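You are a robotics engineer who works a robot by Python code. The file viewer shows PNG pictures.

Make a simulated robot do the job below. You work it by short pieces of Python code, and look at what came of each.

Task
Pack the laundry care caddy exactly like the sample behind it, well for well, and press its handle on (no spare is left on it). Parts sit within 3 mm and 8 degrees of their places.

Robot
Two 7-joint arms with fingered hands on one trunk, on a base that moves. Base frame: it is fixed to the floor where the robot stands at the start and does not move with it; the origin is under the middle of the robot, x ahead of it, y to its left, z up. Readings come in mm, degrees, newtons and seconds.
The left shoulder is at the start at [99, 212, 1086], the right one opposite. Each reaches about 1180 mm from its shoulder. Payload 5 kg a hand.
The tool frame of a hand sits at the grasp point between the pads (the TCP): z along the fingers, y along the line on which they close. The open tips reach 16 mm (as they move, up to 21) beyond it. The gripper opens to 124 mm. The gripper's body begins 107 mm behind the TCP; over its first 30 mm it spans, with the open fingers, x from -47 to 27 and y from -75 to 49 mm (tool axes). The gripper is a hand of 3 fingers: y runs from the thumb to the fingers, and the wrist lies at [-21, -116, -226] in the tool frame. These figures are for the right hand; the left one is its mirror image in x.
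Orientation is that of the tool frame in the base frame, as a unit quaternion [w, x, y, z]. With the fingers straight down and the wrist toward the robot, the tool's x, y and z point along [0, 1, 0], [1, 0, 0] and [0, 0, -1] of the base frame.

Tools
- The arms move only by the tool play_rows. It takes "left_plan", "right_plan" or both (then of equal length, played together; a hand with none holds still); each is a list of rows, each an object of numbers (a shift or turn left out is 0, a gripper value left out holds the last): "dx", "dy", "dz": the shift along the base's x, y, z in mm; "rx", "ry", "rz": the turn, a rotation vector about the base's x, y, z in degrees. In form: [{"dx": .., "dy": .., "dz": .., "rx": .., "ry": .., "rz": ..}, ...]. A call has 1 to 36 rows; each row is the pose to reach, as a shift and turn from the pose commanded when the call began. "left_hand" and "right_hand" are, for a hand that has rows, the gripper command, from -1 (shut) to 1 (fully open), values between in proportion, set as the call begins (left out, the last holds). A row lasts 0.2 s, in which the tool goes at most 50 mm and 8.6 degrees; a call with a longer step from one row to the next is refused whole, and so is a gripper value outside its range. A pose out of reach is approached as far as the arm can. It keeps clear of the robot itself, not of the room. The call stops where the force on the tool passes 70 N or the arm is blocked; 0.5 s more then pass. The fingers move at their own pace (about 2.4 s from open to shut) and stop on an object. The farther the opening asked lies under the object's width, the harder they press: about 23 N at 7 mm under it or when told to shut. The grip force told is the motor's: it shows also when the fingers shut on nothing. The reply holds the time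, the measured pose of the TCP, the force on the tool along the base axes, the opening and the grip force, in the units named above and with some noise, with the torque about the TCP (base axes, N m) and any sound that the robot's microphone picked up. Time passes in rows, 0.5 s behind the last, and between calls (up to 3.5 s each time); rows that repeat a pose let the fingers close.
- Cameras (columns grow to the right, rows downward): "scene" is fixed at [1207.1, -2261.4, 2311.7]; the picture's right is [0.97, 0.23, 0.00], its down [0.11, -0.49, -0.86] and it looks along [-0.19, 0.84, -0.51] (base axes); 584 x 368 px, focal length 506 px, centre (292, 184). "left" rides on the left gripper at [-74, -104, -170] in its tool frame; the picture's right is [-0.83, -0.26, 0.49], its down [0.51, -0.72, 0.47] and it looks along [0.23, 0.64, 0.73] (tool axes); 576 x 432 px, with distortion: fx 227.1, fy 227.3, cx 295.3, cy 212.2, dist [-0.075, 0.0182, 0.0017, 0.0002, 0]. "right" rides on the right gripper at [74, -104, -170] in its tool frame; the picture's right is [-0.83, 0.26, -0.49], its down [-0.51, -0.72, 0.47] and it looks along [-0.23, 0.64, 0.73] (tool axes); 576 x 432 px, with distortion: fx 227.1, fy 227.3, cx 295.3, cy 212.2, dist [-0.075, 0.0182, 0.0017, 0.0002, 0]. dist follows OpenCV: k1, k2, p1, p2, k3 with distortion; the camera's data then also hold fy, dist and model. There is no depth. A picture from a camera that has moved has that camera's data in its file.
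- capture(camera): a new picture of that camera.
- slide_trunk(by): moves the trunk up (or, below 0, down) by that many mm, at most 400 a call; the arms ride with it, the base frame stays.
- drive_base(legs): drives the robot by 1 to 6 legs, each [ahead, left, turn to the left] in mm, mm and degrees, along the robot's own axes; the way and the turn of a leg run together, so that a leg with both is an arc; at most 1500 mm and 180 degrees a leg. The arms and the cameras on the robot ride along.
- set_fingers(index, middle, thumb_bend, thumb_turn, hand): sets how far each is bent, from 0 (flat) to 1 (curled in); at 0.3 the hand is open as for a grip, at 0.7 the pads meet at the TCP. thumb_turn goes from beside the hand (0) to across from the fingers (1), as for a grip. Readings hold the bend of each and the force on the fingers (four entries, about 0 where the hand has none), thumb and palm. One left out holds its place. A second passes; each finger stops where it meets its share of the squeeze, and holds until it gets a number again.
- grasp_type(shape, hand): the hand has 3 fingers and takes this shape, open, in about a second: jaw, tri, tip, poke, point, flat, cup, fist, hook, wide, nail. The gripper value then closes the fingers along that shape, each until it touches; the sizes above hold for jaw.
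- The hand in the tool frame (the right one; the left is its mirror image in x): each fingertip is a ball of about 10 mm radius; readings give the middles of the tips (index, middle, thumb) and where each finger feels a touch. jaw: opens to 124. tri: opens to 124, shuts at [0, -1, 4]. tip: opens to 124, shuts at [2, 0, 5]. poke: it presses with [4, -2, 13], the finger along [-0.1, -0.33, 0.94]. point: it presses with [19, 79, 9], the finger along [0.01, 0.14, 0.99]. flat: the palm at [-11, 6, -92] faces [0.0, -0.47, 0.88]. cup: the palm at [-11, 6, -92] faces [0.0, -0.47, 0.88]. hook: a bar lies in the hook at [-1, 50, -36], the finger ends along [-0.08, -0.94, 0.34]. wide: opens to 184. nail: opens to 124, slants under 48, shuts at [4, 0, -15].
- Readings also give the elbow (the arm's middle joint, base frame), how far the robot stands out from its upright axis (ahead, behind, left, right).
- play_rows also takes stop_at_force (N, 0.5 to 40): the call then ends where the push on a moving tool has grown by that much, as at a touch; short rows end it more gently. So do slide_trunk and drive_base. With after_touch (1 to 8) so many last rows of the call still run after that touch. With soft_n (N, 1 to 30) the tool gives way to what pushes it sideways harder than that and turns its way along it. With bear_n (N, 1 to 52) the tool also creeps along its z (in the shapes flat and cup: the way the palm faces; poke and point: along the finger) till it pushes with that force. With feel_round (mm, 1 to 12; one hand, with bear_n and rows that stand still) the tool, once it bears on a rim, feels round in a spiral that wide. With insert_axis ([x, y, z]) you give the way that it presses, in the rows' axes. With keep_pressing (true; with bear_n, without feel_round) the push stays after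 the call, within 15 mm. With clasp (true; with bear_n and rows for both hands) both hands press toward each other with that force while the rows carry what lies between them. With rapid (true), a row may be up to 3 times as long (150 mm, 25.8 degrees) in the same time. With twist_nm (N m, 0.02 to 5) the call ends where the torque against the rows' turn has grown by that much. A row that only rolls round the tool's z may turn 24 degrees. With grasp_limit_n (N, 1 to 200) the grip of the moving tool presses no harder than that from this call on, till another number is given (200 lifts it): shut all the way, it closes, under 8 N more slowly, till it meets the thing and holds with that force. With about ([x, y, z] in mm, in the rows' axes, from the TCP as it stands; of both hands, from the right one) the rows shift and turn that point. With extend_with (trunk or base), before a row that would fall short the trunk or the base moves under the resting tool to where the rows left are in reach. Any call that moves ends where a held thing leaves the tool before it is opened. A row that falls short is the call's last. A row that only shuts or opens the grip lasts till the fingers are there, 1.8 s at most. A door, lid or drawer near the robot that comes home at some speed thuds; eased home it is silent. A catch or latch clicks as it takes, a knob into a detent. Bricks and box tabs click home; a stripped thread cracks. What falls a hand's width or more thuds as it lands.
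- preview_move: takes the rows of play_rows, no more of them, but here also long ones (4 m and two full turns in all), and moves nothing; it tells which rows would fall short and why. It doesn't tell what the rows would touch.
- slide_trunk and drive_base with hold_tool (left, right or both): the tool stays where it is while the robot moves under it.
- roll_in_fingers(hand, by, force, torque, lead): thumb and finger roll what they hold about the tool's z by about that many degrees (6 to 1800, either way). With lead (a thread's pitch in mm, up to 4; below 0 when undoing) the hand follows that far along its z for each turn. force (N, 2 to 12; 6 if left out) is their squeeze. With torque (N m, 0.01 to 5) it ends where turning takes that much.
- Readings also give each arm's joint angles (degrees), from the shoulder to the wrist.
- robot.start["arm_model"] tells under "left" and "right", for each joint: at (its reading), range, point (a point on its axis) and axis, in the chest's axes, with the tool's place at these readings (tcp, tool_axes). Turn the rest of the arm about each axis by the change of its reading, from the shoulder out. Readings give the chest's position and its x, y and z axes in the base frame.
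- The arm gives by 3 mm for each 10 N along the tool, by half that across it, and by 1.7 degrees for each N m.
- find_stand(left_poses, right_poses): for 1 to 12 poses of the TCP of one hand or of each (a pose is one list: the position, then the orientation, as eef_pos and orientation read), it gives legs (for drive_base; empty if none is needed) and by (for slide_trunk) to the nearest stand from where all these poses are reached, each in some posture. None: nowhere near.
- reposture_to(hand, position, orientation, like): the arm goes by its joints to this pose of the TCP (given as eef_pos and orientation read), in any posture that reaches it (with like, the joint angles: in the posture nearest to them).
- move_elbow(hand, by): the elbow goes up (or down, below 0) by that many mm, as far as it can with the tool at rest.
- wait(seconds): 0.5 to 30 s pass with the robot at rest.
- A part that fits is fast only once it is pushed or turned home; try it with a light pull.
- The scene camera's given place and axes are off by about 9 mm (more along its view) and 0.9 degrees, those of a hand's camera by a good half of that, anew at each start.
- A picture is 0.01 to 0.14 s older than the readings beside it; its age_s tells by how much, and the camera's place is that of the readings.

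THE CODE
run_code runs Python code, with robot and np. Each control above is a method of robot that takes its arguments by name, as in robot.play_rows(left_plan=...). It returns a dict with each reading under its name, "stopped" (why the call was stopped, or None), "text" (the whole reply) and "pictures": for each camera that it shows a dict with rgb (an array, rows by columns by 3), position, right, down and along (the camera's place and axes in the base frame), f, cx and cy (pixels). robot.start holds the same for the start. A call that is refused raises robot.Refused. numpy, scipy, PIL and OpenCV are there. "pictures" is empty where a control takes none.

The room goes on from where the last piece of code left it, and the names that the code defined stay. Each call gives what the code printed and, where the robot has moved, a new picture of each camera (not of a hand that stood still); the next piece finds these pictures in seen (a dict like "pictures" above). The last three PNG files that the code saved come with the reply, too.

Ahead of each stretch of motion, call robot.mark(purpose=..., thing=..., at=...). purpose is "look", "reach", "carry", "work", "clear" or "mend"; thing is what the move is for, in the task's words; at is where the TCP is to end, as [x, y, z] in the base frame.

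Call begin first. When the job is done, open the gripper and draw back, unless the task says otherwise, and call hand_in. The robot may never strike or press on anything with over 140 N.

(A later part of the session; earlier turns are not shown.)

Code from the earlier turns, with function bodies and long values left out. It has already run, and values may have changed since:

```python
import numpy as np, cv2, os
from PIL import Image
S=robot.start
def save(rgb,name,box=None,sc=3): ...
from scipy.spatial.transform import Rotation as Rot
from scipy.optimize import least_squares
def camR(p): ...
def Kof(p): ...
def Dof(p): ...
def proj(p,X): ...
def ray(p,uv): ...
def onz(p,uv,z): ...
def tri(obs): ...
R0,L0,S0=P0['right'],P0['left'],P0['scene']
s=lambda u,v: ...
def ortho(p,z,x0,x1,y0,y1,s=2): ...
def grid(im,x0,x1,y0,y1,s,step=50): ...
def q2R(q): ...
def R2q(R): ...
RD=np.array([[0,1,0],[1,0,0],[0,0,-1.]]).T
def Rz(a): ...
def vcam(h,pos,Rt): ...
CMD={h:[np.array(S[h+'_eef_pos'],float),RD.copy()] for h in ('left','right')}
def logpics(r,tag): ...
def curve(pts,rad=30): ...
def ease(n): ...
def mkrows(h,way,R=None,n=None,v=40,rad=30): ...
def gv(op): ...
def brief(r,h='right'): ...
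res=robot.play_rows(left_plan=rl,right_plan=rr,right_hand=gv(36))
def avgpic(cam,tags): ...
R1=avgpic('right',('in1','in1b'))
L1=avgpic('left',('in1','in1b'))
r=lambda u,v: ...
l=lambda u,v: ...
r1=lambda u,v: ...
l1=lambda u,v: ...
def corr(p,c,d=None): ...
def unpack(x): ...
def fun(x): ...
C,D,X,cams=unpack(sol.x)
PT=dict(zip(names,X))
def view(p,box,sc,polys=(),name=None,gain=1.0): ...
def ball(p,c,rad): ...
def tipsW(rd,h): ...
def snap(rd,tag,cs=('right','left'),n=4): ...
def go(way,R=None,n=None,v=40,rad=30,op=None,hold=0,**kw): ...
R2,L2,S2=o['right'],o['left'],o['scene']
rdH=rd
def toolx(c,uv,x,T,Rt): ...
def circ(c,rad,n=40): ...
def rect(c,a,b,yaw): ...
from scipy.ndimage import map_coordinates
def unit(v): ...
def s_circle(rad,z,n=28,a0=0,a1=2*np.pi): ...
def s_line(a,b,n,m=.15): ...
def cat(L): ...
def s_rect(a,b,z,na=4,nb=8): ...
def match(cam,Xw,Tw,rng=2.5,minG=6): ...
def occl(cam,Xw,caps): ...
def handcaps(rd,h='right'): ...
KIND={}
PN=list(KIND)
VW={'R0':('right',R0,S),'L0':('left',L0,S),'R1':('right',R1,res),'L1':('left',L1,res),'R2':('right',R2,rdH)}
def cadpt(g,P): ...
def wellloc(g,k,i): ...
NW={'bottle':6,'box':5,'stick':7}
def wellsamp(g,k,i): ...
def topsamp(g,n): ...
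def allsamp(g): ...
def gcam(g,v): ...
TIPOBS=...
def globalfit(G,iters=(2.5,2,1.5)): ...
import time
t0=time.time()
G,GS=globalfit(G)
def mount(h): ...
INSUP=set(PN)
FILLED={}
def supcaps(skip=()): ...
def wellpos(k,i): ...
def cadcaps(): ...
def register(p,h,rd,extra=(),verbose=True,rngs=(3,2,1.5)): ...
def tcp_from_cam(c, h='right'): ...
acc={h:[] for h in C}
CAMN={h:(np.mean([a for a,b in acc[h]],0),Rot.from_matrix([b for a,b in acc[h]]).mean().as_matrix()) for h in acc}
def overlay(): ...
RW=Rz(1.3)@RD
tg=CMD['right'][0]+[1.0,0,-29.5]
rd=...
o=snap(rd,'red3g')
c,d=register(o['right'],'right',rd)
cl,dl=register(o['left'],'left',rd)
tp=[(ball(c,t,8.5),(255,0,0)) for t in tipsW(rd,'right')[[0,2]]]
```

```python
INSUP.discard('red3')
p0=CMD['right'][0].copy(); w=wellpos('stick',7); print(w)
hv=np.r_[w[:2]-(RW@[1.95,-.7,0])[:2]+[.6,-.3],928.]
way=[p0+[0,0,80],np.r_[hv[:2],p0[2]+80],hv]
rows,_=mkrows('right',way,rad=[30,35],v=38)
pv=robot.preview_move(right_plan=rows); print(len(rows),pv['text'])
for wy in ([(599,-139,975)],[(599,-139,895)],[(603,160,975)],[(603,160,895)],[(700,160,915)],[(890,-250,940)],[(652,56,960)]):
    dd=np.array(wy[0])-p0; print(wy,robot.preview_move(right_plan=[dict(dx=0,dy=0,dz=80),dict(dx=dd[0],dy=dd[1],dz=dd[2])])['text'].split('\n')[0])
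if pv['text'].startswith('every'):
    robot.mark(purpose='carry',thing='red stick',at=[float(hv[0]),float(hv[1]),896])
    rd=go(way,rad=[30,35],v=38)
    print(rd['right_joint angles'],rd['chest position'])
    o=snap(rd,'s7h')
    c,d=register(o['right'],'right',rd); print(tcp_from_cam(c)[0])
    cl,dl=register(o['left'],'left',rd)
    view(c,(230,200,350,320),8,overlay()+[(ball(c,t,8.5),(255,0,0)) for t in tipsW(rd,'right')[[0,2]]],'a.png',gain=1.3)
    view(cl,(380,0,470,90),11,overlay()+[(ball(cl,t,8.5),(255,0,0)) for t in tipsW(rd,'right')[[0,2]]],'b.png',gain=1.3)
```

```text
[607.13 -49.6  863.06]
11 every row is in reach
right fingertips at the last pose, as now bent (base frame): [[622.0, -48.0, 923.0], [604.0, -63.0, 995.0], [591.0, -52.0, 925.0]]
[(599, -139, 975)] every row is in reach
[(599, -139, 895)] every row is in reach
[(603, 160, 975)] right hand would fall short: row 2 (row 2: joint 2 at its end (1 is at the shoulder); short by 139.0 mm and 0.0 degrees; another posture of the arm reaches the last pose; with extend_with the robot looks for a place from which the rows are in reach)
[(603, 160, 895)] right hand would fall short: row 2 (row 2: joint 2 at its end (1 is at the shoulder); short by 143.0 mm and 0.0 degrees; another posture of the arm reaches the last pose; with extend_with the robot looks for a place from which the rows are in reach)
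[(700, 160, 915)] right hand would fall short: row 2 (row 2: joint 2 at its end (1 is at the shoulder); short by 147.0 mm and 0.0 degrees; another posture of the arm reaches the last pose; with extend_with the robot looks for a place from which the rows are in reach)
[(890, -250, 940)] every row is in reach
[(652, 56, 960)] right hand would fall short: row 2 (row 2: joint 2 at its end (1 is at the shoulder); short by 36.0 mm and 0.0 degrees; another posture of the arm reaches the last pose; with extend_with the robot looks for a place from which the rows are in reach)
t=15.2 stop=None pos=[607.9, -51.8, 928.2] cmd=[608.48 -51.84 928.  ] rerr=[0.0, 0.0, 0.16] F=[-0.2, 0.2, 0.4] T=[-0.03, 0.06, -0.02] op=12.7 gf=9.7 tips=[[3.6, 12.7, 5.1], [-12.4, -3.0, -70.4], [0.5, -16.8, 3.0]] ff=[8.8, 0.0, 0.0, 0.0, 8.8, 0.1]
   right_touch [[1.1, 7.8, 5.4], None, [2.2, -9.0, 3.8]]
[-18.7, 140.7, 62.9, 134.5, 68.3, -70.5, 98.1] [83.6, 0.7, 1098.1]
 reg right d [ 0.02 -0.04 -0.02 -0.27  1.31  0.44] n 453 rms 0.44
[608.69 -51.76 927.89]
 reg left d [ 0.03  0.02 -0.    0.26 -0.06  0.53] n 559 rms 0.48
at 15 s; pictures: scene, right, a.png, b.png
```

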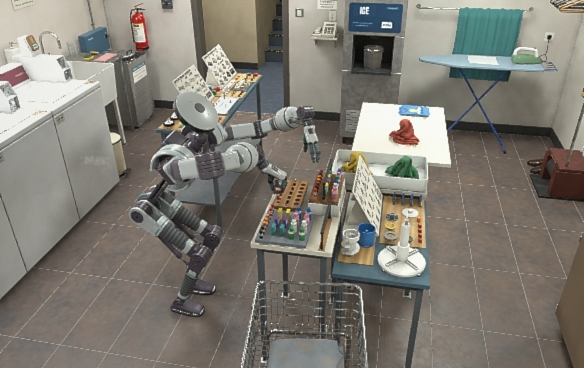

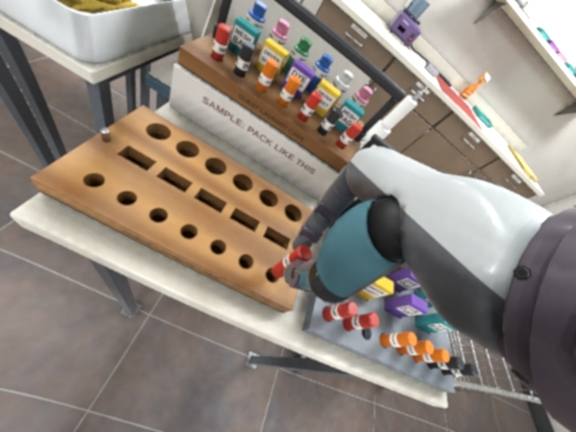

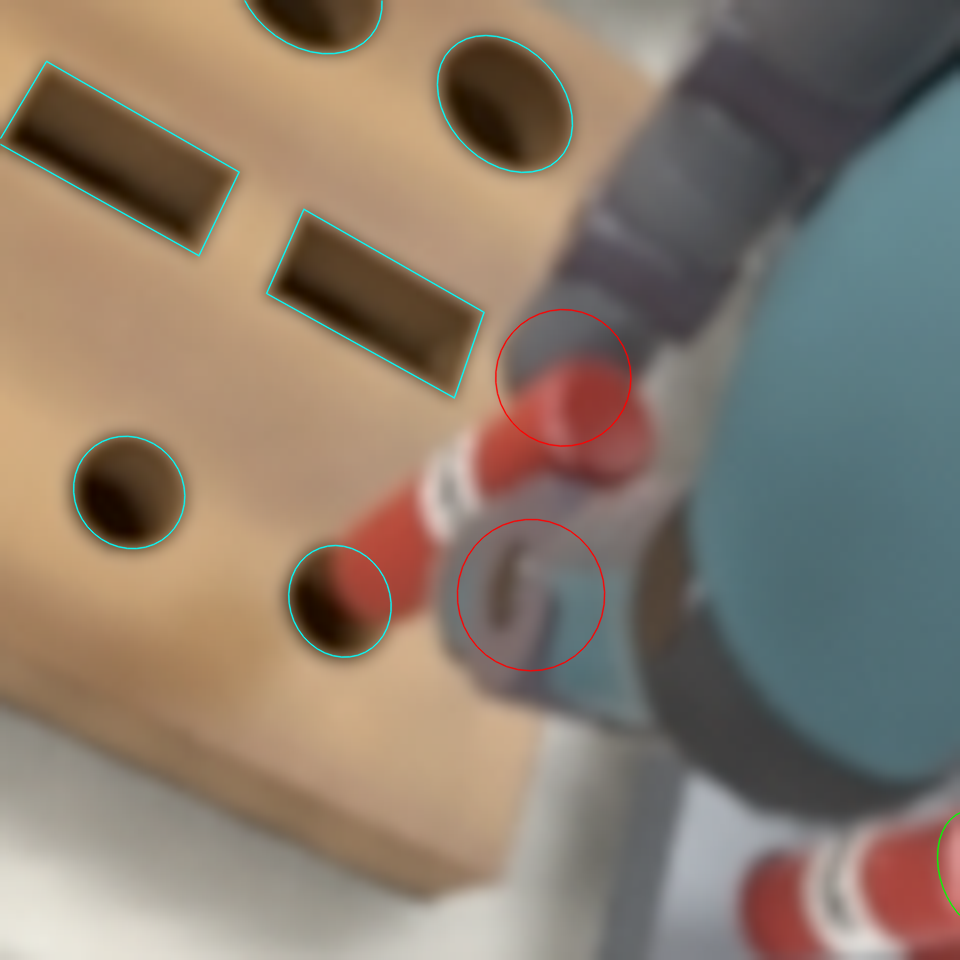

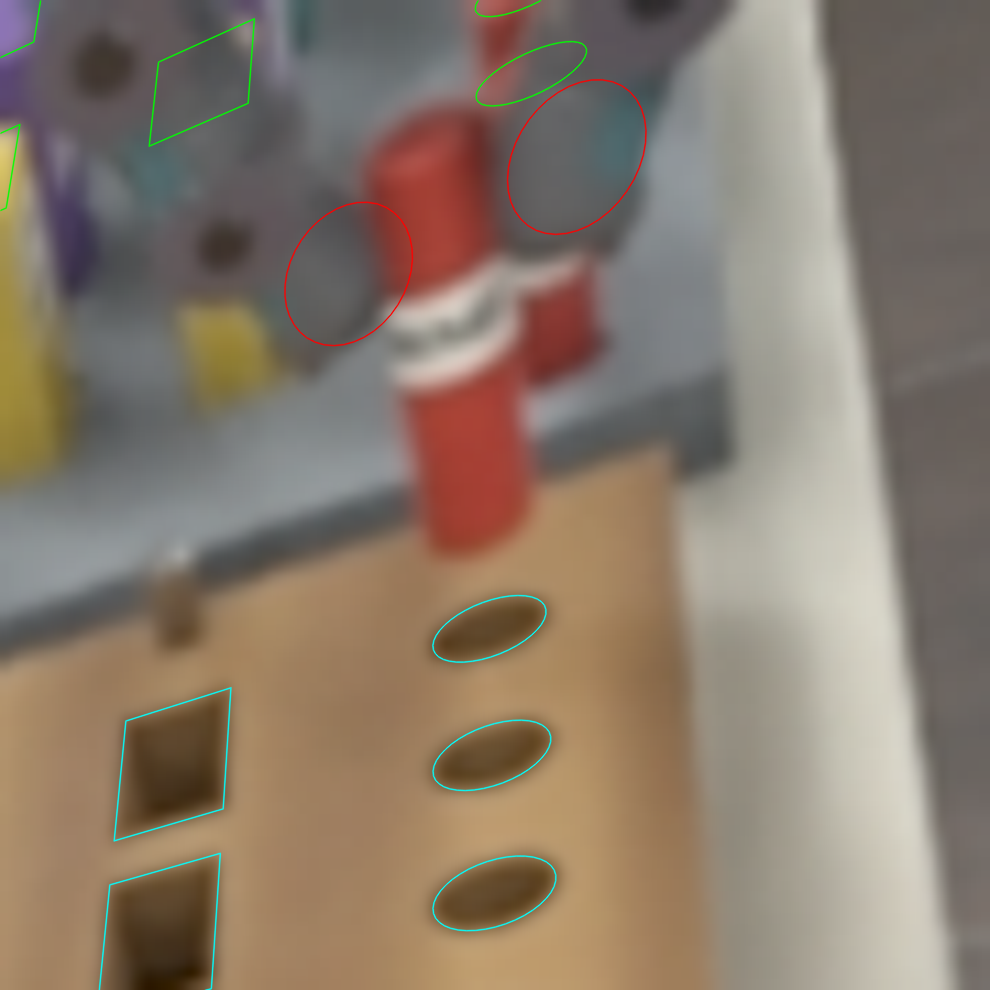

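```python
DIM={'stick':dict(L=56.,r=7.6),'box':dict(L=58.,a=16.,b=33.5),'bottle':dict(L=74.,r=13.,rc=9.,hc=12.)}
def cyl_s(o,rad,z0,z1,n=10,bottom=True,top=True):
    a=np.arctan2(o[1],o[0]); ph=np.arccos(rad/np.hypot(o[0],o[1])); L=[]
    for s_ in (1,-1):
        e=rad*np.array([np.cos(a+s_*ph),np.sin(a+s_*ph)]); L.append(s_line([*e,z0],[*e,z1],n,.08))
    if bottom: L.append(s_circle(rad,z0,12,a-ph*.92,a+ph*.92))
    if top: L.append(s_circle(rad,z1,8,a+ph,a+2*np.pi-ph))
    return L
def part_s(k,o,dm):
    if k=='stick': return cat(cyl_s(o,dm['r'],0,dm['L'],14))
    if k=='bottle': return cat(cyl_s(o,dm['r'],0,dm['L']-dm['hc']-3,16,top=False)+cyl_s(o,dm['rc'],dm['L']-dm['hc']*.5,dm['L'],3,bottom=False))
    h=np.array([dm['a']/2,dm['b']/2,dm['L']/2]); oc=o-[0,0,h[2]]; L=[]
    vis=lambda ax,s_:s_*oc[ax]>h[ax]
    for ax in range(3):
        i,j=[a for a in range(3) if a!=ax]
        for si in (1,-1):
            for sj in (1,-1):
                if vis(i,si)!=vis(j,sj) or (vis(i,si) and ax!=2):
                    a=np.zeros(3);a[i]=si*h[i];a[j]=sj*h[j];b=a.copy();a[ax]=-h[ax];b[ax]=h[ax]
                    L.append(s_line(a+[0,0,h[2]],b+[0,0,h[2]],int(h[ax]/2.2)+2,[.2,.12,.07][ax]))
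    return cat(L)
def pR(x): return Rot.from_rotvec([x[3],x[4],0],degrees=True).as_matrix()@Rz(x[5])
def fitpart(k,cams,rd,x0,free=(),rngs=(3.5,2.5,1.8,1.5),sig=(4,4,3,5,5,5),caps=None,show=None):
    dm0=DIM[k]; x=np.r_[x0,[dm0[f] for f in free]]; xp=x.copy()
    hc=(handcaps(rd) if caps is None else caps)+cadcaps()
    def samp(x,c,o):
        dm=dict(dm0); dm.update(zip(free,x[6:])); X_,T_=part_s(k,o,dm); R=pR(x); return X_@R.T+x[:3],T_@R.T
    def hid(c,Xw): return occl(c,Xw,[(a,b,r_-1.5) for a,b,r_ in hc])
    for rng in rngs:
        M=[]
        for c in cams:
            o=pR(x).T@(c['position']-x[:3]); Xw,Tw=samp(x,c,o); m,n,w=match(c,Xw,Tw,rng); M.append((o,m,n,w*~hid(c,Xw)))
        def f(x):
            out=[((proj(c,samp(x,c,o)[0])-m)*n).sum(1)*w/.4 for c,(o,m,n,w) in zip(cams,M)]
            return np.concatenate(out+[(x-xp)/np.r_[sig,[5]*len(free)]])
        so=least_squares(f,x,loss='cauchy'); x=so.x
    sd=np.sqrt(np.diag(np.linalg.inv(so.jac.T@so.jac)))
    print(' part',x,'sd',sd,'n',[int((m[3]>0).sum()) for m in M],'rms %.2f'%np.sqrt(np.mean(so.fun**2)))
    if show:
        ims=[]
        for c,(o,m,n,w) in zip(cams,M):
            Xw,_=samp(x,c,o); uv=proj(c,np.vstack([Xw,[x[0],x[1],G['cz']]])); ce=(uv.min(0)+uv.max(0))/2; hw=int(max(np.ptp(uv,axis=0).max()/2+10,30))
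            box=tuple(int(a) for a in (ce[0]-hw,ce[1]-hw,ce[0]+hw,ce[1]+hw)); box=(box[0],box[1],box[0]+2*hw,box[1]+2*hw); sc=560/(2*hw)
            im=view(c,box,sc,overlay(),gain=1.3); im=cv2.resize(im,(560,560))
            for u,ww in zip((proj(c,Xw)+.5-box[:2])*sc-.5,w): cv2.circle(im,(int(round(u[0])),int(round(u[1]))),2,(255,255,0) if ww>0 else (90,90,255),-1)
            ims.append(im)
        Image.fromarray(np.hstack(ims)).save(show)
    return x
T=tcp_from_cam(c)[0]
x=fitpart('stick',[c,cl],rd,np.r_[T[:2]+[0,1.5],T[2]+7-56,0,2,0],free=('L','r'),show='a.png')
print('well',wellpos('stick',7))
R=pR(x); print('axis at pinch height in tool',q2R(rd['right_orientation']).T@(x[:3]+R[:,2]*(T[2]-4.5-x[2])-T), 'top',x[:3]+R[:,2]*x[6])
```

```text
part [606.45 -48.88 880.09  -0.4    2.47  -0.    56.41   7.56] sd [0.25 0.32 0.32 0.57 0.51 5.   0.52 0.13] n [36, 38] rms 0.89
well [607.13 -49.6  863.06]
axis at pinch height in tool [ 3.18 -0.29  4.54] top [608.88 -48.49 936.45]
at 15 s; pictures: a.png
```

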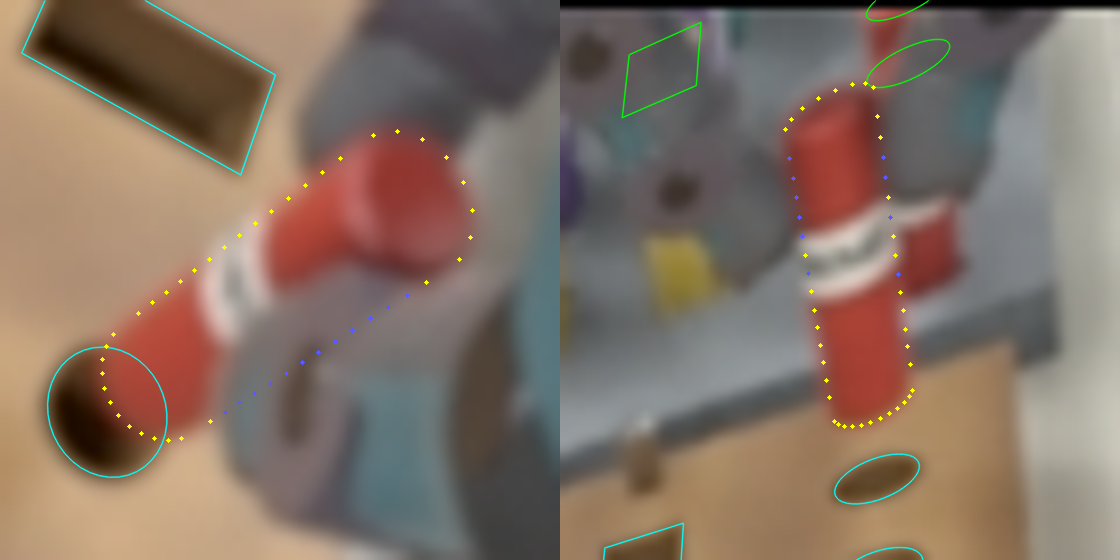

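```python
DIM['stick'].update(L=56.3,r=7.6)
def insert(x,T,k,i,zfloor,yaw=None,force=4,straight=1.):
    w=wellpos(k,i); p0,R0_=CMD['right']
    rv=np.array([-x[3]*straight,-x[4]*straight,0 if yaw is None else yaw-x[5]]); Rc=Rot.from_rotvec(rv,degrees=True)
    foot=x[:3].copy(); arm=T-foot; zs=[]
    z=foot[2]; zt=G['cz']+2.5; na=max(2,int(np.ceil((z-zt)/4.5))); rows=[]
    def row(f,zf):
        ft=np.r_[foot[:2]+(w[:2]-foot[:2])*f,zf]; p=ft+Rot.from_rotvec(rv*f,degrees=True).apply(arm)-T
        return dict(dx=float(p[0]),dy=float(p[1]),dz=float(p[2]),rx=float(rv[0]*f),ry=float(rv[1]*f),rz=float(rv[2]*f))
    for j in range(1,na+1): rows.append(row(min(1,j/(na-1)) if na>2 else 1.,z+(zt-z)*j/na))
    nb=int(np.ceil((zt-zfloor)/4.))
    for j in range(1,nb+1): rows.append(row(1,zt+(zfloor-zt)*j/nb))
    rd=robot.play_rows(right_plan=rows,stop_at_force=force)
    l_=rows[-1]; CMD['right']=[p0+[l_['dx'],l_['dy'],l_['dz']],Rc.as_matrix()@R0_]
    brief(rd)
    zf=zfloor+rd['right_eef_pos'][2]-CMD['right'][0][2]
    if rd['stopped']: CMD['right'][0]=np.array(rd['right_eef_pos'],float)
    print('  foot z about %.1f'%zf, rd.get('right_touch'))
    return rd,zf
rdS7=rd; VW['R4']=('right',o['right'],rd)
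for k in range(6): G['R4d'+str(k)]=d[k]
rd,zf=insert(x,T,'stick',7,845.5)
print(rd['text'])
o=snap(rd,'s7in')
c,d=register(o['right'],'right',rd); print(tcp_from_cam(c)[0])
cl,dl=register(o['left'],'left',rd)
view(c,(230,200,350,320),8,overlay(),'a.png',gain=1.3)
view(cl,(380,0,470,90),11,overlay(),'b.png',gain=1.3)
```

```text
t=17.5 stop=None pos=[607.2, -53.8, 893.6] cmd=[607.1  -52.89 893.44] rerr=[0.19, 0.12, 0.08] F=[-1.1, -1.0, 1.6] T=[0.02, 0.01, 0.03] op=12.8 gf=10.5 tips=[[3.6, 12.7, 5.1], [-12.4, -3.0, -70.4], [0.5, -16.8, 3.0]] ff=[9.4, 0.0, 0.1, 0.0, 9.3, 0.0]
  foot z about 845.7 [[1.8, 6.8, 5.2], None, [2.7, -8.3, 3.2]]
t: 17.5
left_eef_pos: [698.6, 360.5, 950.6]
left_orientation: [0.002, 0.953, 0.303, 0.002]
left_force: [0.8, -0.1, 0.1]
left_torque: [-0.01, -0.01, 0.01]
left_opening: 123.7
left_gripper_force: 0.0
left_shape: jaw
left_bend: [0.3, 0.3, 0.3, 0.97]
left_finger forces: [0.1, 0.0, 0.0, 0.0, 0.0, 0.0]
left_fingertips: [[-9.2, 71.6, 4.5], [16.1, 71.3, 4.9], [0.0, -71.3, 2.5]]
left_joint angles: [85.9, 63.1, -26.2, 105.9, 93.8, -85.1, -21.4]
left_elbow: [297.5, 632.0, 964.9]
right_eef_pos: [607.2, -53.8, 893.6]
right_orientation: [0.011, 0.698, 0.715, 0.018]
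right_force: [-1.1, -1.0, 1.6]
right_torque: [0.02, 0.01, 0.03]
right_opening: 12.8
right_gripper_force: 10.5
right_shape: tip
right_bend: [0.67, 1.0, 0.65, 1.0]
right_finger forces: [9.4, 0.0, 0.1, 0.0, 9.3, 0.0]
right_fingertips: [[3.6, 12.7, 5.1], [-12.4, -3.0, -70.4], [0.5, -16.8, 3.0]]
right_touch: [[1.8, 6.8, 5.2], -, [2.7, -8.3, 3.2]]
right_joint angles: [-22.4, 140.8, 60.8, 136.7, 59.5, -70.9, 103.3]
right_elbow: [440.3, -488.6, 1272.8]
right joints allow a turn about the tool's z of: [30.0, -170.0]
trunk travel left (down, up): [-275.0, 288.0]
robot x, y, heading: [0.9, 0.5, -0.2]
stands out: [776.0, 297.0, 724.0, 580.0]
chest position: [81.6, 0.5, 1099.9]
chest axes: [[0.8082, 0.0, -0.5889], [0.0, 1.0, 0.0], [0.5889, 0.0, 0.8082]]
 reg right d [-0.01 -0.07 -0.04  0.65 -0.26 -0.8 ] n 430 rms 0.45
[607.11 -53.51 894.1 ]
 reg left d [ 0.04 -0.   -0.02  0.24 -0.17  0.44] n 547 rms 0.50
at 17 s; pictures: scene, right, a.png, b.png
```

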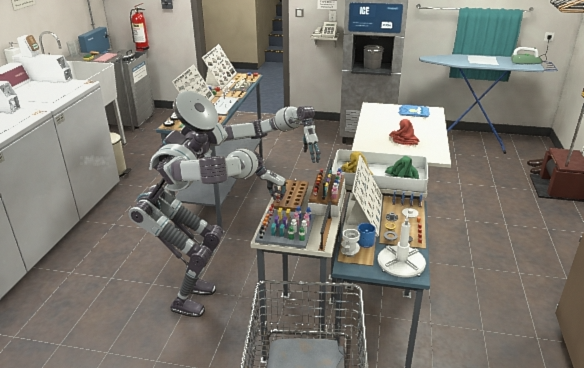

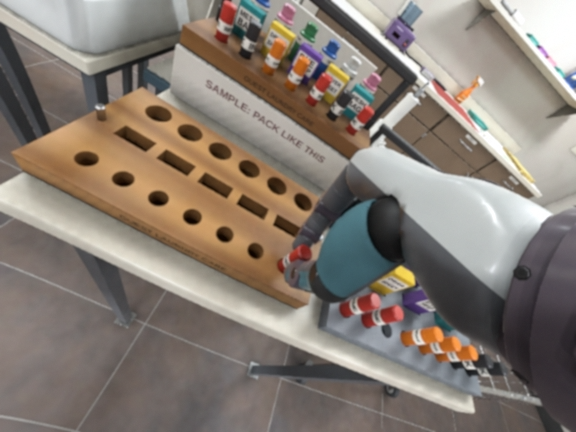

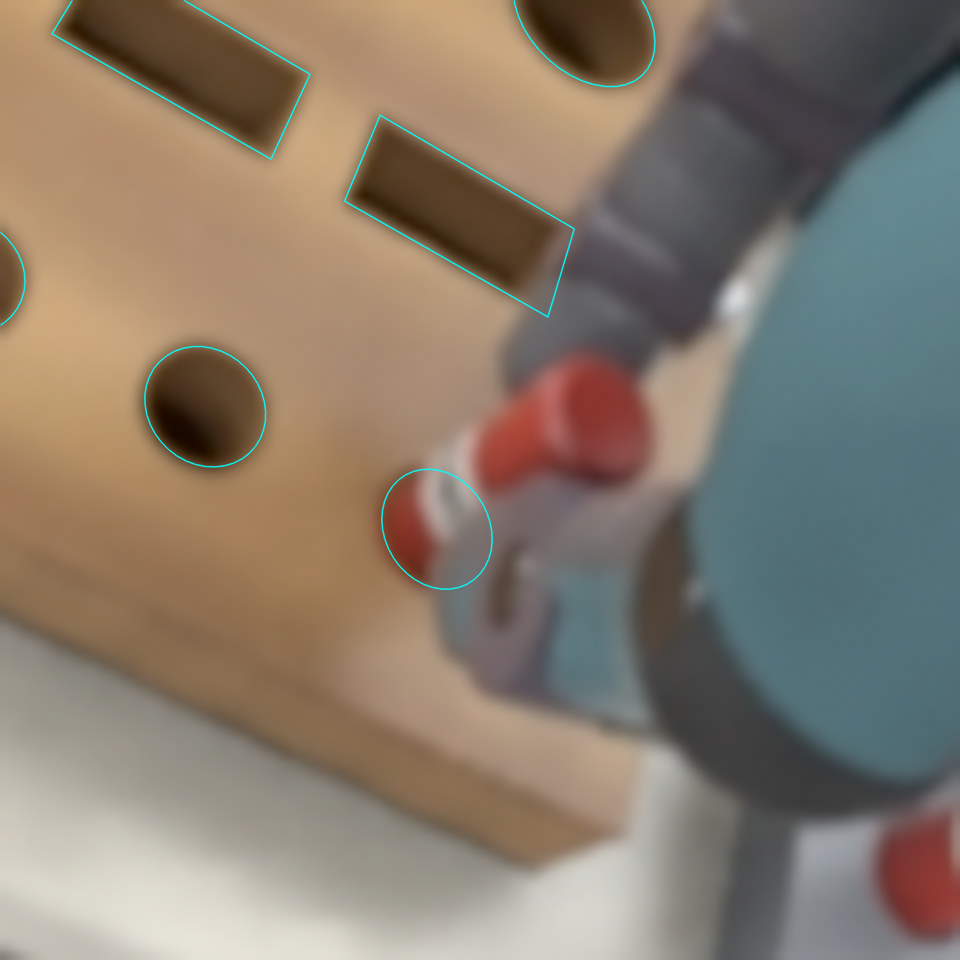

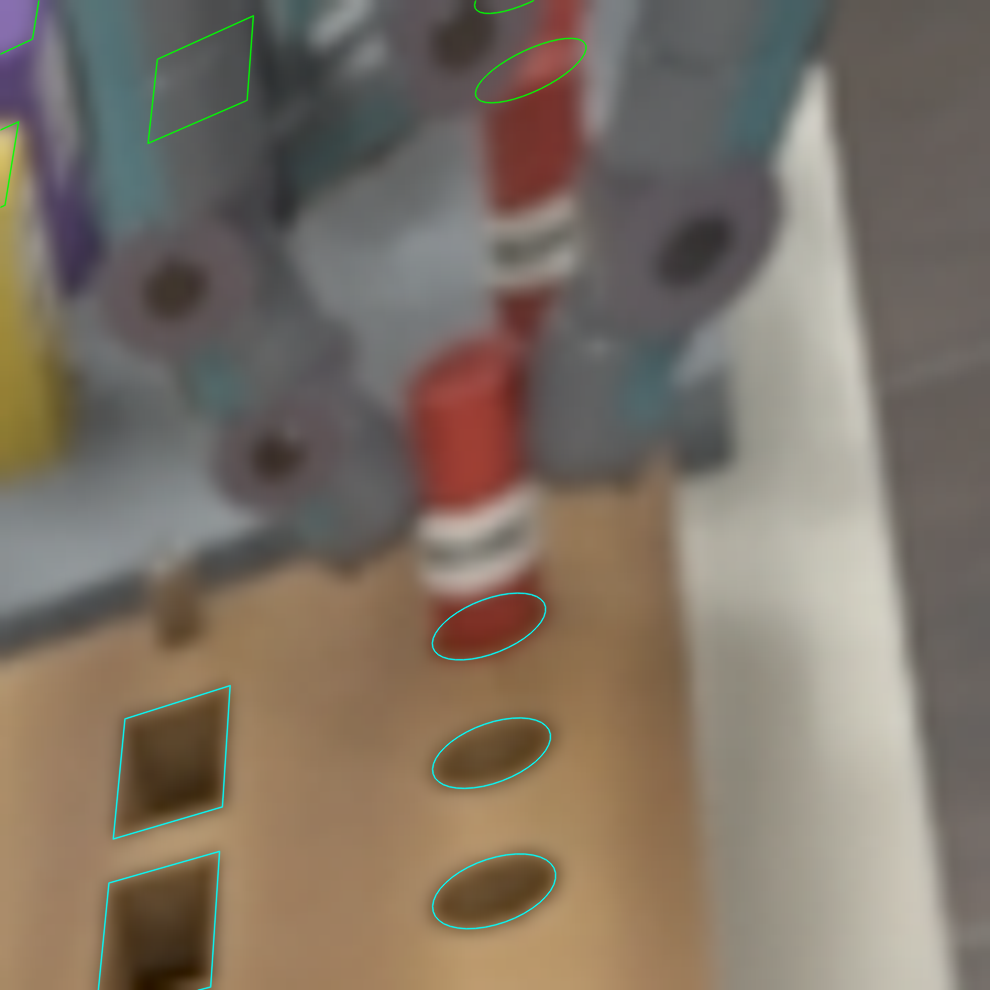

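```python
AM=S['arm_model']
def fk(h,q,full=False):
    m=AM[h]; R=np.eye(3); t=np.zeros(3); ax=[];pt=[]
    for i in range(7):
        a=unit(m['axis'][i]); p=np.array(m['point'][i]); ax.append(R@a); pt.append(R@p+t)
        Ri=Rot.from_rotvec(a*np.radians(q[i]-m['at'][i])).as_matrix(); t=t+R@(p-Ri@p); R=R@Ri
    P=R@np.array(m['tcp'])+t; Rt=R@np.array(m['tool_axes']).T
    return (P,Rt,np.array(ax),np.array(pt)) if full else (P,Rt)
def chest(rd): return np.array(rd['chest position']),np.array(rd['chest axes']).T
cp,cR=chest(rd); P,Rt=fk('right',rd['right_joint angles']); print(cp+cR@P,rd['right_eef_pos'])
def ik(h,q0,P,Rt,cp,cR,it=60,null=True):
    lim=np.array(AM[h]['range']); mid=lim.mean(1); half=np.ptp(lim,axis=1)/2; q=np.array(q0,float)
    Pc=cR.T@(np.array(P)-cp); Rc=cR.T@Rt
    for k in range(it):
        p,R,ax,pt=fk(h,q,True); e=np.r_[(Pc-p)/300,Rot.from_matrix(Rc@R.T).as_rotvec()]
        J=np.vstack([np.cross(ax,p-pt).T/300,ax.T]); Ji=J.T@np.linalg.inv(J@J.T+1e-4*np.eye(6)); dq=Ji@e
        if null and k<it-8:
            u=(q-mid)/half; dq+=(np.eye(7)-Ji@J)@(-.25*u**7/np.radians(half))
        dq*=min(1,.25/max(abs(dq).max(),1e-9)); q=np.clip(q+np.degrees(dq),lim[:,0],lim[:,1])
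    p,R,ax,pt=fk(h,q,True)
    return q,np.linalg.norm(Pc-p)+np.degrees(Rot.from_matrix(Rc@R.T).magnitude()),np.minimum(q-lim[:,0],lim[:,1]-q),cp+cR@pt[3]
WS=[(607,-50,930),(603,160,975),(603,160,895),(700,160,915),(700,160,1000),(652,56,1000),(599,-139,975),(603,-340,975),(603,-340,895),(798,-340,1000),(890,-250,940),(890,-250,1050)]
def Ry(a): return Rot.from_euler('y',a,degrees=True).as_matrix()
def trial(cp2,pitch,yaw=0,verbose=False,q0=None):
    q=np.array(rd['right_joint angles'] if q0 is None else q0,float)
    for f in np.linspace(.2,1,5): q,e,mg,el=ik('right',q,WS[0],RW,cp+(np.array(cp2)-cp)*f,Rz(yaw*f)@Ry(36.1+(pitch-36.1)*f),25)
    worst=999;prev=np.array(WS[0],float)
    for wp in WS:
        for f in (.5,1): q,e,mg,el=ik('right',q,prev+(np.array(wp)-prev)*f,RW,np.array(cp2),Rz(yaw)@Ry(pitch),30)
        prev=np.array(wp,float); worst=min(worst,mg.min()-e)
        if verbose: print(wp,q.round(0),'err %.1f'%e,'margin %.0f j%d'%(mg.min(),mg.argmin()+1),el.round(0))
    return worst
for cp2,pt_ in (((82,0,1100),36),((82,150,1100),36),((-50,100,1100),36),((60,0,1240),20),((20,0,1386),3),((20,100,1386),3),((60,0,1386),20)):
    print(cp2,pt_,trial(cp2,pt_))
q_=R2q(RW)
print(robot.find_stand(right_poses=[[float(a) for a in list(wp)+q_] for wp in WS])['text'])
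```

```text
[606.63 -52.85 894.68] [607.2, -53.8, 893.6]
(82, 0, 1100) 36 -199.23010957363923
(82, 150, 1100) 36 0.37002673605887443
(-50, 100, 1100) 36 -123.39238123850974
(60, 0, 1240) 20 -229.20415008358674
(20, 0, 1386) 3 -388.4763378539511
(20, 100, 1386) 3 -282.7694013092257
(60, 0, 1386) 20 -302.39493320173995
legs: []
by: 0.0
at 17 s; pictures: scene
```

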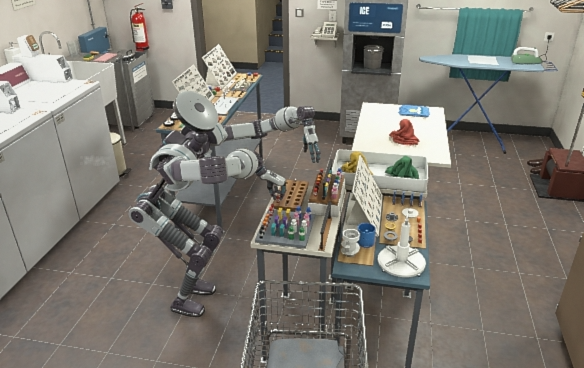

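```python
def trial2(cp2,pitch,q0,verbose=False,RR=RW):
    cp2=np.array(cp2,float); q,e,mg,el=ik('right',q0,WS[0],RR,cp2,Ry(pitch),80)
    worst=999;prev=np.array(WS[0],float)
    for wp in WS:
        for f in (.5,1): q,e,mg,el=ik('right',q,prev+(np.array(wp)-prev)*f,RR,cp2,Ry(pitch),30)
        prev=np.array(wp,float); worst=min(worst,mg.min()-e)
        if verbose: print(wp,q.round(0),'err %.1f'%e,'margin %.0f j%d'%(mg.min(),mg.argmin()+1),el.round(0))
    return worst
qa=[140,35,-90,130,60,-70,100]; qb=[80,30,-20,120,60,-100,30]
for cp2,pt_ in (((82,0,1100),36),((-20,0,1100),36),((-20,100,1100),36),((60,0,1240),20),((20,0,1386),3),((20,100,1386),3),((60,0,1386),20)):
    print(cp2,pt_,trial2(cp2,pt_,qa),trial2(cp2,pt_,qb))
trial2((82,0,1100),36,qa,True);print();trial2((20,0,1386),3,qa,True);print();trial2((60,0,1240),20,qa,True)
```

```text
(82, 0, 1100) 36 6.885023055970983 6.885023055970486
(-20, 0, 1100) 36 20.944672164929997 20.944672167794398
(-20, 100, 1100) 36 20.772004626610013 20.77202677993675
(60, 0, 1240) 20 7.530399077413787 7.530399176183867
(20, 0, 1386) 3 18.04778299518465 16.50213199049383
(20, 100, 1386) 3 18.084566608401428 17.069482976481652
(60, 0, 1386) 20 12.605664685287875 12.140556293198035
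(607, -50, 930) [136.  44. -90. 135.  63. -89.  90.] err 0.0 margin 9 j4 [ 464. -516. 1152.]
(603, 160, 975) [143.  15. -91. 118.  70. -93. 102.] err 0.0 margin 22 j6 [ 548. -302. 1228.]
(603, 160, 895) [139.  14. -97. 120.  63. -90. 106.] err 0.0 margin 24 j4 [ 560. -296. 1189.]
(700, 160, 915) [137.  16. -95. 108.  62. -86.  93.] err 0.0 margin 29 j6 [ 561. -305. 1173.]
(700, 160, 1000) [141.  16. -90. 106.  68. -90.  89.] err 0.0 margin 25 j6 [ 552. -306. 1213.]
(652, 56, 1000) [142.  29. -89. 120.  70. -91.  90.] err 0.0 margin 24 j4 [ 518. -410. 1210.]
(599, -139, 975) [137.  57. -84. 137.  69. -89.  79.] err 0.0 margin 7 j4 [ 385. -592. 1148.]
(603, -340, 975) [128.  82. -75. 133.  74. -78.  51.] err 0.0 margin 11 j4 [ 195. -681. 1101.]
(603, -340, 895) [117.  84. -76. 135.  64. -71.  54.] err 0.0 margin 9 j4 [ 183. -684. 1084.]
(798, -340, 1000) [124.  63. -71. 105.  70. -79.  40.] err 0.0 margin 36 j6 [ 348. -621. 1092.]
(890, -250, 940) [122.  49. -74.  93.  63. -75.  43.] err 0.0 margin 40 j6 [ 440. -548. 1071.]
(890, -250, 1050) [130.  46. -72.  89.  68. -82.  40.] err 0.0 margin 33 j6 [ 452. -535. 1121.]

(607, -50, 930) [ 73.  41. -98. 120.  28. -77.  89.] err 0.0 margin 24 j4 [ 399. -498. 1246.]
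(603, 160, 975) [ 76.  15. -96. 109.  35. -88.  96.] err 0.0 margin 27 j6 [ 490. -304. 1248.]
(603, 160, 895) [  71.   15. -100.  104.   28.  -84.   97.] err 0.0 margin 31 j6 [ 476. -299. 1205.]
(700, 160, 915) [ 73.  13. -95.  92.  32. -77.  87.] err 0.0 margin 36 j2 [ 484. -288. 1219.]
(700, 160, 1000) [ 79.  14. -92.  97.  38. -82.  86.] err 0.0 margin 33 j6 [ 497. -296. 1266.]
(652, 56, 1000) [ 79.  28. -95. 112.  37. -82.  89.] err 0.0 margin 32 j4 [ 467. -402. 1278.]
(599, -139, 975) [ 75.  53. -95. 126.  32. -73.  82.] err 0.0 margin 18 j4 [ 338. -573. 1283.]
(603, -340, 975) [ 72.  75. -91. 122.  39. -53.  64.] err 0.0 margin 22 j4 [ 187. -665. 1326.]
(603, -340, 895) [ 62.  72. -89. 117.  30. -49.  68.] err 0.0 margin 27 j4 [ 199. -654. 1289.]
(798, -340, 1000) [ 74.  58. -83.  94.  53. -53.  46.] err 0.0 margin 50 j4 [ 312. -597. 1296.]
(890, -250, 940) [ 72.  41. -82.  76.  50. -51.  45.] err 0.0 margin 64 j2 [ 401. -497. 1249.]
(890, -250, 1050) [ 77.  43. -79.  81.  55. -60.  43.] err 0.0 margin 55 j6 [ 402. -513. 1291.]

(607, -50, 930) [ 109.   43. -100.  132.   45.  -83.   93.] err 0.0 margin 12 j4 [ 454. -511. 1218.]
(603, 160, 975) [ 116.   14. -100.  118.   55.  -88.  105.] err 0.0 margin 26 j4 [ 549. -296. 1280.]
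(603, 160, 895) [ 112.   13. -106.  116.   48.  -85.  109.] err 0.0 margin 28 j4 [ 553. -287. 1237.]
(700, 160, 915) [ 111.   14. -102.  104.   50.  -80.   96.] err 0.0 margin 35 j6 [ 551. -296. 1233.]
(700, 160, 1000) [117.  15. -98. 106.  57. -83.  94.] err 0.0 margin 32 j6 [ 547. -301. 1285.]
(652, 56, 1000) [ 119.   28. -100.  121.   56.  -83.   96.] err 0.0 margin 23 j4 [ 514. -405. 1293.]
(599, -139, 975) [ 115.   56. -100.  136.   50.  -78.   85.] err 0.0 margin 8 j4 [ 374. -589. 1250.]
(603, -340, 975) [109.  82. -94. 132.  56. -64.  57.] err 0.0 margin 12 j4 [ 179. -681. 1229.]
(603, -340, 895) [ 97.  81. -93. 131.  46. -58.  62.] err 0.0 margin 13 j4 [ 188. -678. 1207.]
(798, -340, 1000) [105.  63. -84. 104.  63. -64.  45.] err 0.0 margin 40 j4 [ 324. -624. 1214.]
(890, -250, 940) [100.  48. -84.  90.  57. -62.  48.] err 0.0 margin 53 j6 [ 422. -542. 1178.]
(890, -250, 1050) [107.  48. -80.  90.  63. -70.  44.] err 0.0 margin 45 j6 [ 426. -542. 1220.]
at 17 s; pictures: none, as the robot has not moved
```

```python
def jpath(qs,qe):
    out=[]
    for f in np.linspace(0,1,11):
        p,R,ax,pt=fk('right',qs+(qe-qs)*f,True); out.append(np.r_[cp+cR@p,np.degrees(Rot.from_matrix(cR@R@RW.T).magnitude()),cp+cR@pt[3]])
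    return np.array(out)
for ps,pe in (((607,-55,1000),(603,-337,1010)),((600,-300,1030),(603,-337,1010)),((600,-380,1030),(603,-337,1010))):
    q0=rd['right_joint angles'] if ps[1]>-100 else [18,122,22,130,88,-52,62]
    qs=ik('right',q0,ps,RW,cp,cR,null=False)[0]
    for qq in ([128,82,-75,133,74,-78,51],[150,75,-100,130,80,-60,55],[105,78,-55,133,60,-90,45]):
        qe=ik('right',qq,pe,RW,cp,cR,null=False)[0]; J=jpath(qs,qe)
        print(ps,qs.round(0),qe.round(0)); print('   min',J.min(0).round(0),'max',J.max(0).round(0))
```

```text
(607, -55, 1000) [-13. 139.  66. 132.  78. -72.  92.] [131.  81. -73. 132.  77. -82.  50.]
   min [ 557. -473. 1000.    0.   60. -690. 1097.] max [ 632.  -55. 1092.   31.  396. -499. 1369.]
(607, -55, 1000) [-13. 139.  66. 132.  78. -72.  92.] [ 156.   81. -100.  132.   78.  -78.   51.]
   min [ 549. -489.  999.    0.   36. -691. 1102.] max [ 633.  -55. 1098.   34.  396. -499. 1377.]
(607, -55, 1000) [-13. 139.  66. 132.  78. -72.  92.] [109.  79. -49. 132.  75. -86.  49.]
   min [ 567. -456. 1000.    0.   87. -690. 1075.] max [ 632.  -55. 1088.   28.  396. -499. 1358.]
(600, -300, 1030) [ 28. 119.  21. 133.  87. -56.  59.] [131.  81. -73. 132.  77. -82.  50.]
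   min [ 568. -421.  998.    0.   71. -690. 1097.] max [ 603. -300. 1038.   14.  206. -624. 1322.]
(600, -300, 1030) [ 28. 119.  21. 133.  87. -56.  59.] [ 156.   81. -100.  132.   78.  -78.   51.]
   min [ 563. -429.  992.    0.   55. -691. 1100.] max [ 603. -300. 1038.   17.  195. -624. 1322.]
(600, -300, 1030) [ 28. 119.  21. 133.  87. -56.  59.] [109.  79. -49. 132.  75. -86.  49.]
   min [ 572. -413. 1002.    0.   89. -690. 1075.] max [ 603. -300. 1037.   12.  220. -624. 1322.]
(600, -380, 1030) [ 38. 108.  13. 129.  87. -62.  45.] [131.  81. -73. 132.  77. -82.  50.]
   min [ 578. -420.  996.    0.   93. -690. 1093.] max [ 603. -337. 1030.    9.  206. -665. 1241.]
(600, -380, 1030) [ 38. 108.  13. 129.  87. -62.  45.] [ 156.   81. -100.  132.   78.  -78.   51.]
   min [ 577. -424.  991.    0.   84. -690. 1099.] max [ 603. -337. 1030.   11.  195. -665. 1241.]
(600, -380, 1030) [ 38. 108.  13. 129.  87. -62.  45.] [109.  79. -49. 132.  75. -86.  49.]
   min [ 580. -415. 1000.    0.  103. -690. 1074.] max [ 603. -337. 1030.    7.  220. -665. 1241.]
at 17 s; pictures: none, as the robot has not moved
```

```python
def go(way,R=None,n=None,v=40,rad=30,op=None,hold=0,pre=0,quiet=False,**kw):
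    rows,e=mkrows('right',way,R,n,v,rad); rows=[dict(dx=0.)]*pre+rows+[rows[-1]]*hold
    if op is not None: kw['right_hand']=gv(op)
    pv=robot.preview_move(right_plan=rows)['text']
    if not pv.startswith('every'): raise RuntimeError(pv)
    rd=robot.play_rows(right_plan=rows,**kw)
    CMD['right']=e
    if not quiet or rd['stopped']: brief(rd)
    if rd.get('right_touch'): print('   touch',rd['right_touch'])
    for ln in rd['text'].split('\n'):
        if 'sound' in ln.lower() or 'heard' in ln.lower(): print('  ',ln)
    if rd['stopped']:
        CMD['right']=[np.array(rd['right_eef_pos'],float),e[1]]; raise RuntimeError('stopped: '+str(rd['stopped']))
    return rd
RW2=Rz(1.3)@Ry(-3)@RD
PINCH=np.array([2.3,-.4,4.2])
def grasp_tcp(n,depth,R=None):
    R=RW2 if R is None else R
    return np.array([G[n+'x'],G[n+'y'],G['z'+KIND[n]]-depth])-R@PINCH
FILLED[('stick',7)]='red3'
p0=CMD['right'][0].copy()
robot.mark(purpose='clear',thing='red stick',at=[600,-190,1015])
rd=go([p0+[0,0,85],(600,-190,1015)],RW2,op=28,pre=1,rad=55)
tg=grasp_tcp('black1',11)
robot.mark(purpose='reach',thing='black stick',at=[float(a) for a in tg])
pe=[float(tg[0]),float(tg[1]),995.]
like=ik('right',[115,79,-55,132,75,-86,49],pe,RW2,*chest(rd),null=False)[0]; print(like)
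rd=robot.reposture_to(hand='right',position=pe,orientation=[float(a) for a in R2q(RW2)],like=[float(a) for a in like])
CMD['right']=[np.array(pe),RW2.copy()]
print(rd['text'])
o=snap(rd,'rep')
c,d=register(o['right'],'right',rd); print(tcp_from_cam(c)[0])
cl,dl=register(o['left'],'left',rd)
view(cl,(330,0,470,110),8,overlay(),'b.png',gain=1.2)
for wy in ([(603,160,975)],[(603,160,895)],[(700,160,915)],[(890,-250,940)],[(599,-139,895)],[(603,-370,895)]):
    dd=np.array(wy[0])-pe; print(wy,robot.preview_move(right_plan=[dict(dx=dd[0],dy=dd[1],dz=dd[2])])['text'].split('\n')[0])
```

```text
t=20.7 stop=None pos=[598.5, -191.1, 1015.7] cmd=[ 600. -190. 1015.] rerr=[0.21, 0.17, 0.0] F=[0.0, -0.4, 0.2] T=[-0.01, -0.02, 0.03] op=29.3 gf=0.0 tips=[[1.5, 23.0, 5.2], [-11.8, -3.8, -56.2], [0.0, -24.9, 3.0]] ff=[0.0, 0.0, 0.0, 0.1, 0.0, 0.0]
[112.63  81.9  -55.71 133.9   72.51 -80.48  50.16]
t: 28.4
left_eef_pos: [698.6, 360.7, 951.0]
left_orientation: [0.001, 0.953, 0.303, 0.001]
left_force: [0.3, 0.8, -0.2]
left_torque: [0.02, 0.02, -0.01]
left_opening: 123.7
left_gripper_force: 0.0
left_shape: jaw
left_bend: [0.3, 0.3, 0.3, 0.97]
left_finger forces: [0.0, 0.0, 0.0, 0.1, 0.0, 0.0]
left_fingertips: [[-9.2, 71.6, 4.5], [16.2, 72.3, 4.8], [0.0, -71.3, 2.5]]
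left_joint angles: [85.6, 63.0, -26.4, 105.7, 93.7, -85.0, -21.6]
left_elbow: [295.5, 631.4, 967.2]
right_eef_pos: [603.6, -339.2, 995.9]
right_orientation: [0.019, 0.7, 0.714, 0.019]
right_force: [0.5, -0.1, -0.2]
right_torque: [0.0, -0.04, 0.0]
right_opening: 29.3
right_gripper_force: 0.2
right_shape: tip
right_bend: [0.61, 0.93, 0.61, 1.0]
right_finger forces: [0.0, 0.0, 0.1, 0.1, 0.1, 0.1]
right_fingertips: [[1.5, 23.0, 5.2], [-11.8, -3.8, -56.2], [0.0, -24.9, 3.0]]
right_joint angles: [109.1, 81.7, -52.9, 134.2, 71.6, -80.5, 50.4]
right_elbow: [196.8, -680.4, 1082.5]
trunk travel left (down, up): [-275.0, 288.0]
robot x, y, heading: [0.9, 0.5, -0.2]
stands out: [776.0, 297.0, 724.0, 766.0]
chest position: [81.5, 0.1, 1102.9]
chest axes: [[0.81, 0.0, -0.5865], [0.0, 1.0, 0.0], [0.5865, 0.0001, 0.81]]
 reg right d [-0.05 -0.1  -0.06 -1.41  0.81 -0.73] n 563 rms 0.57
[ 602.77 -338.85  995.45]
 reg left d [-0.    0.01 -0.06  1.04 -1.39  0.74] n 569 rms 0.44
[(603, 160, 975)] every row is in reach
[(603, 160, 895)] every row is in reach
[(700, 160, 915)] every row is in reach
[(890, -250, 940)] every row is in reach
[(599, -139, 895)] every row is in reach
[(603, -370, 895)] every row is in reach
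at 28 s; pictures: scene, right, b.png
```

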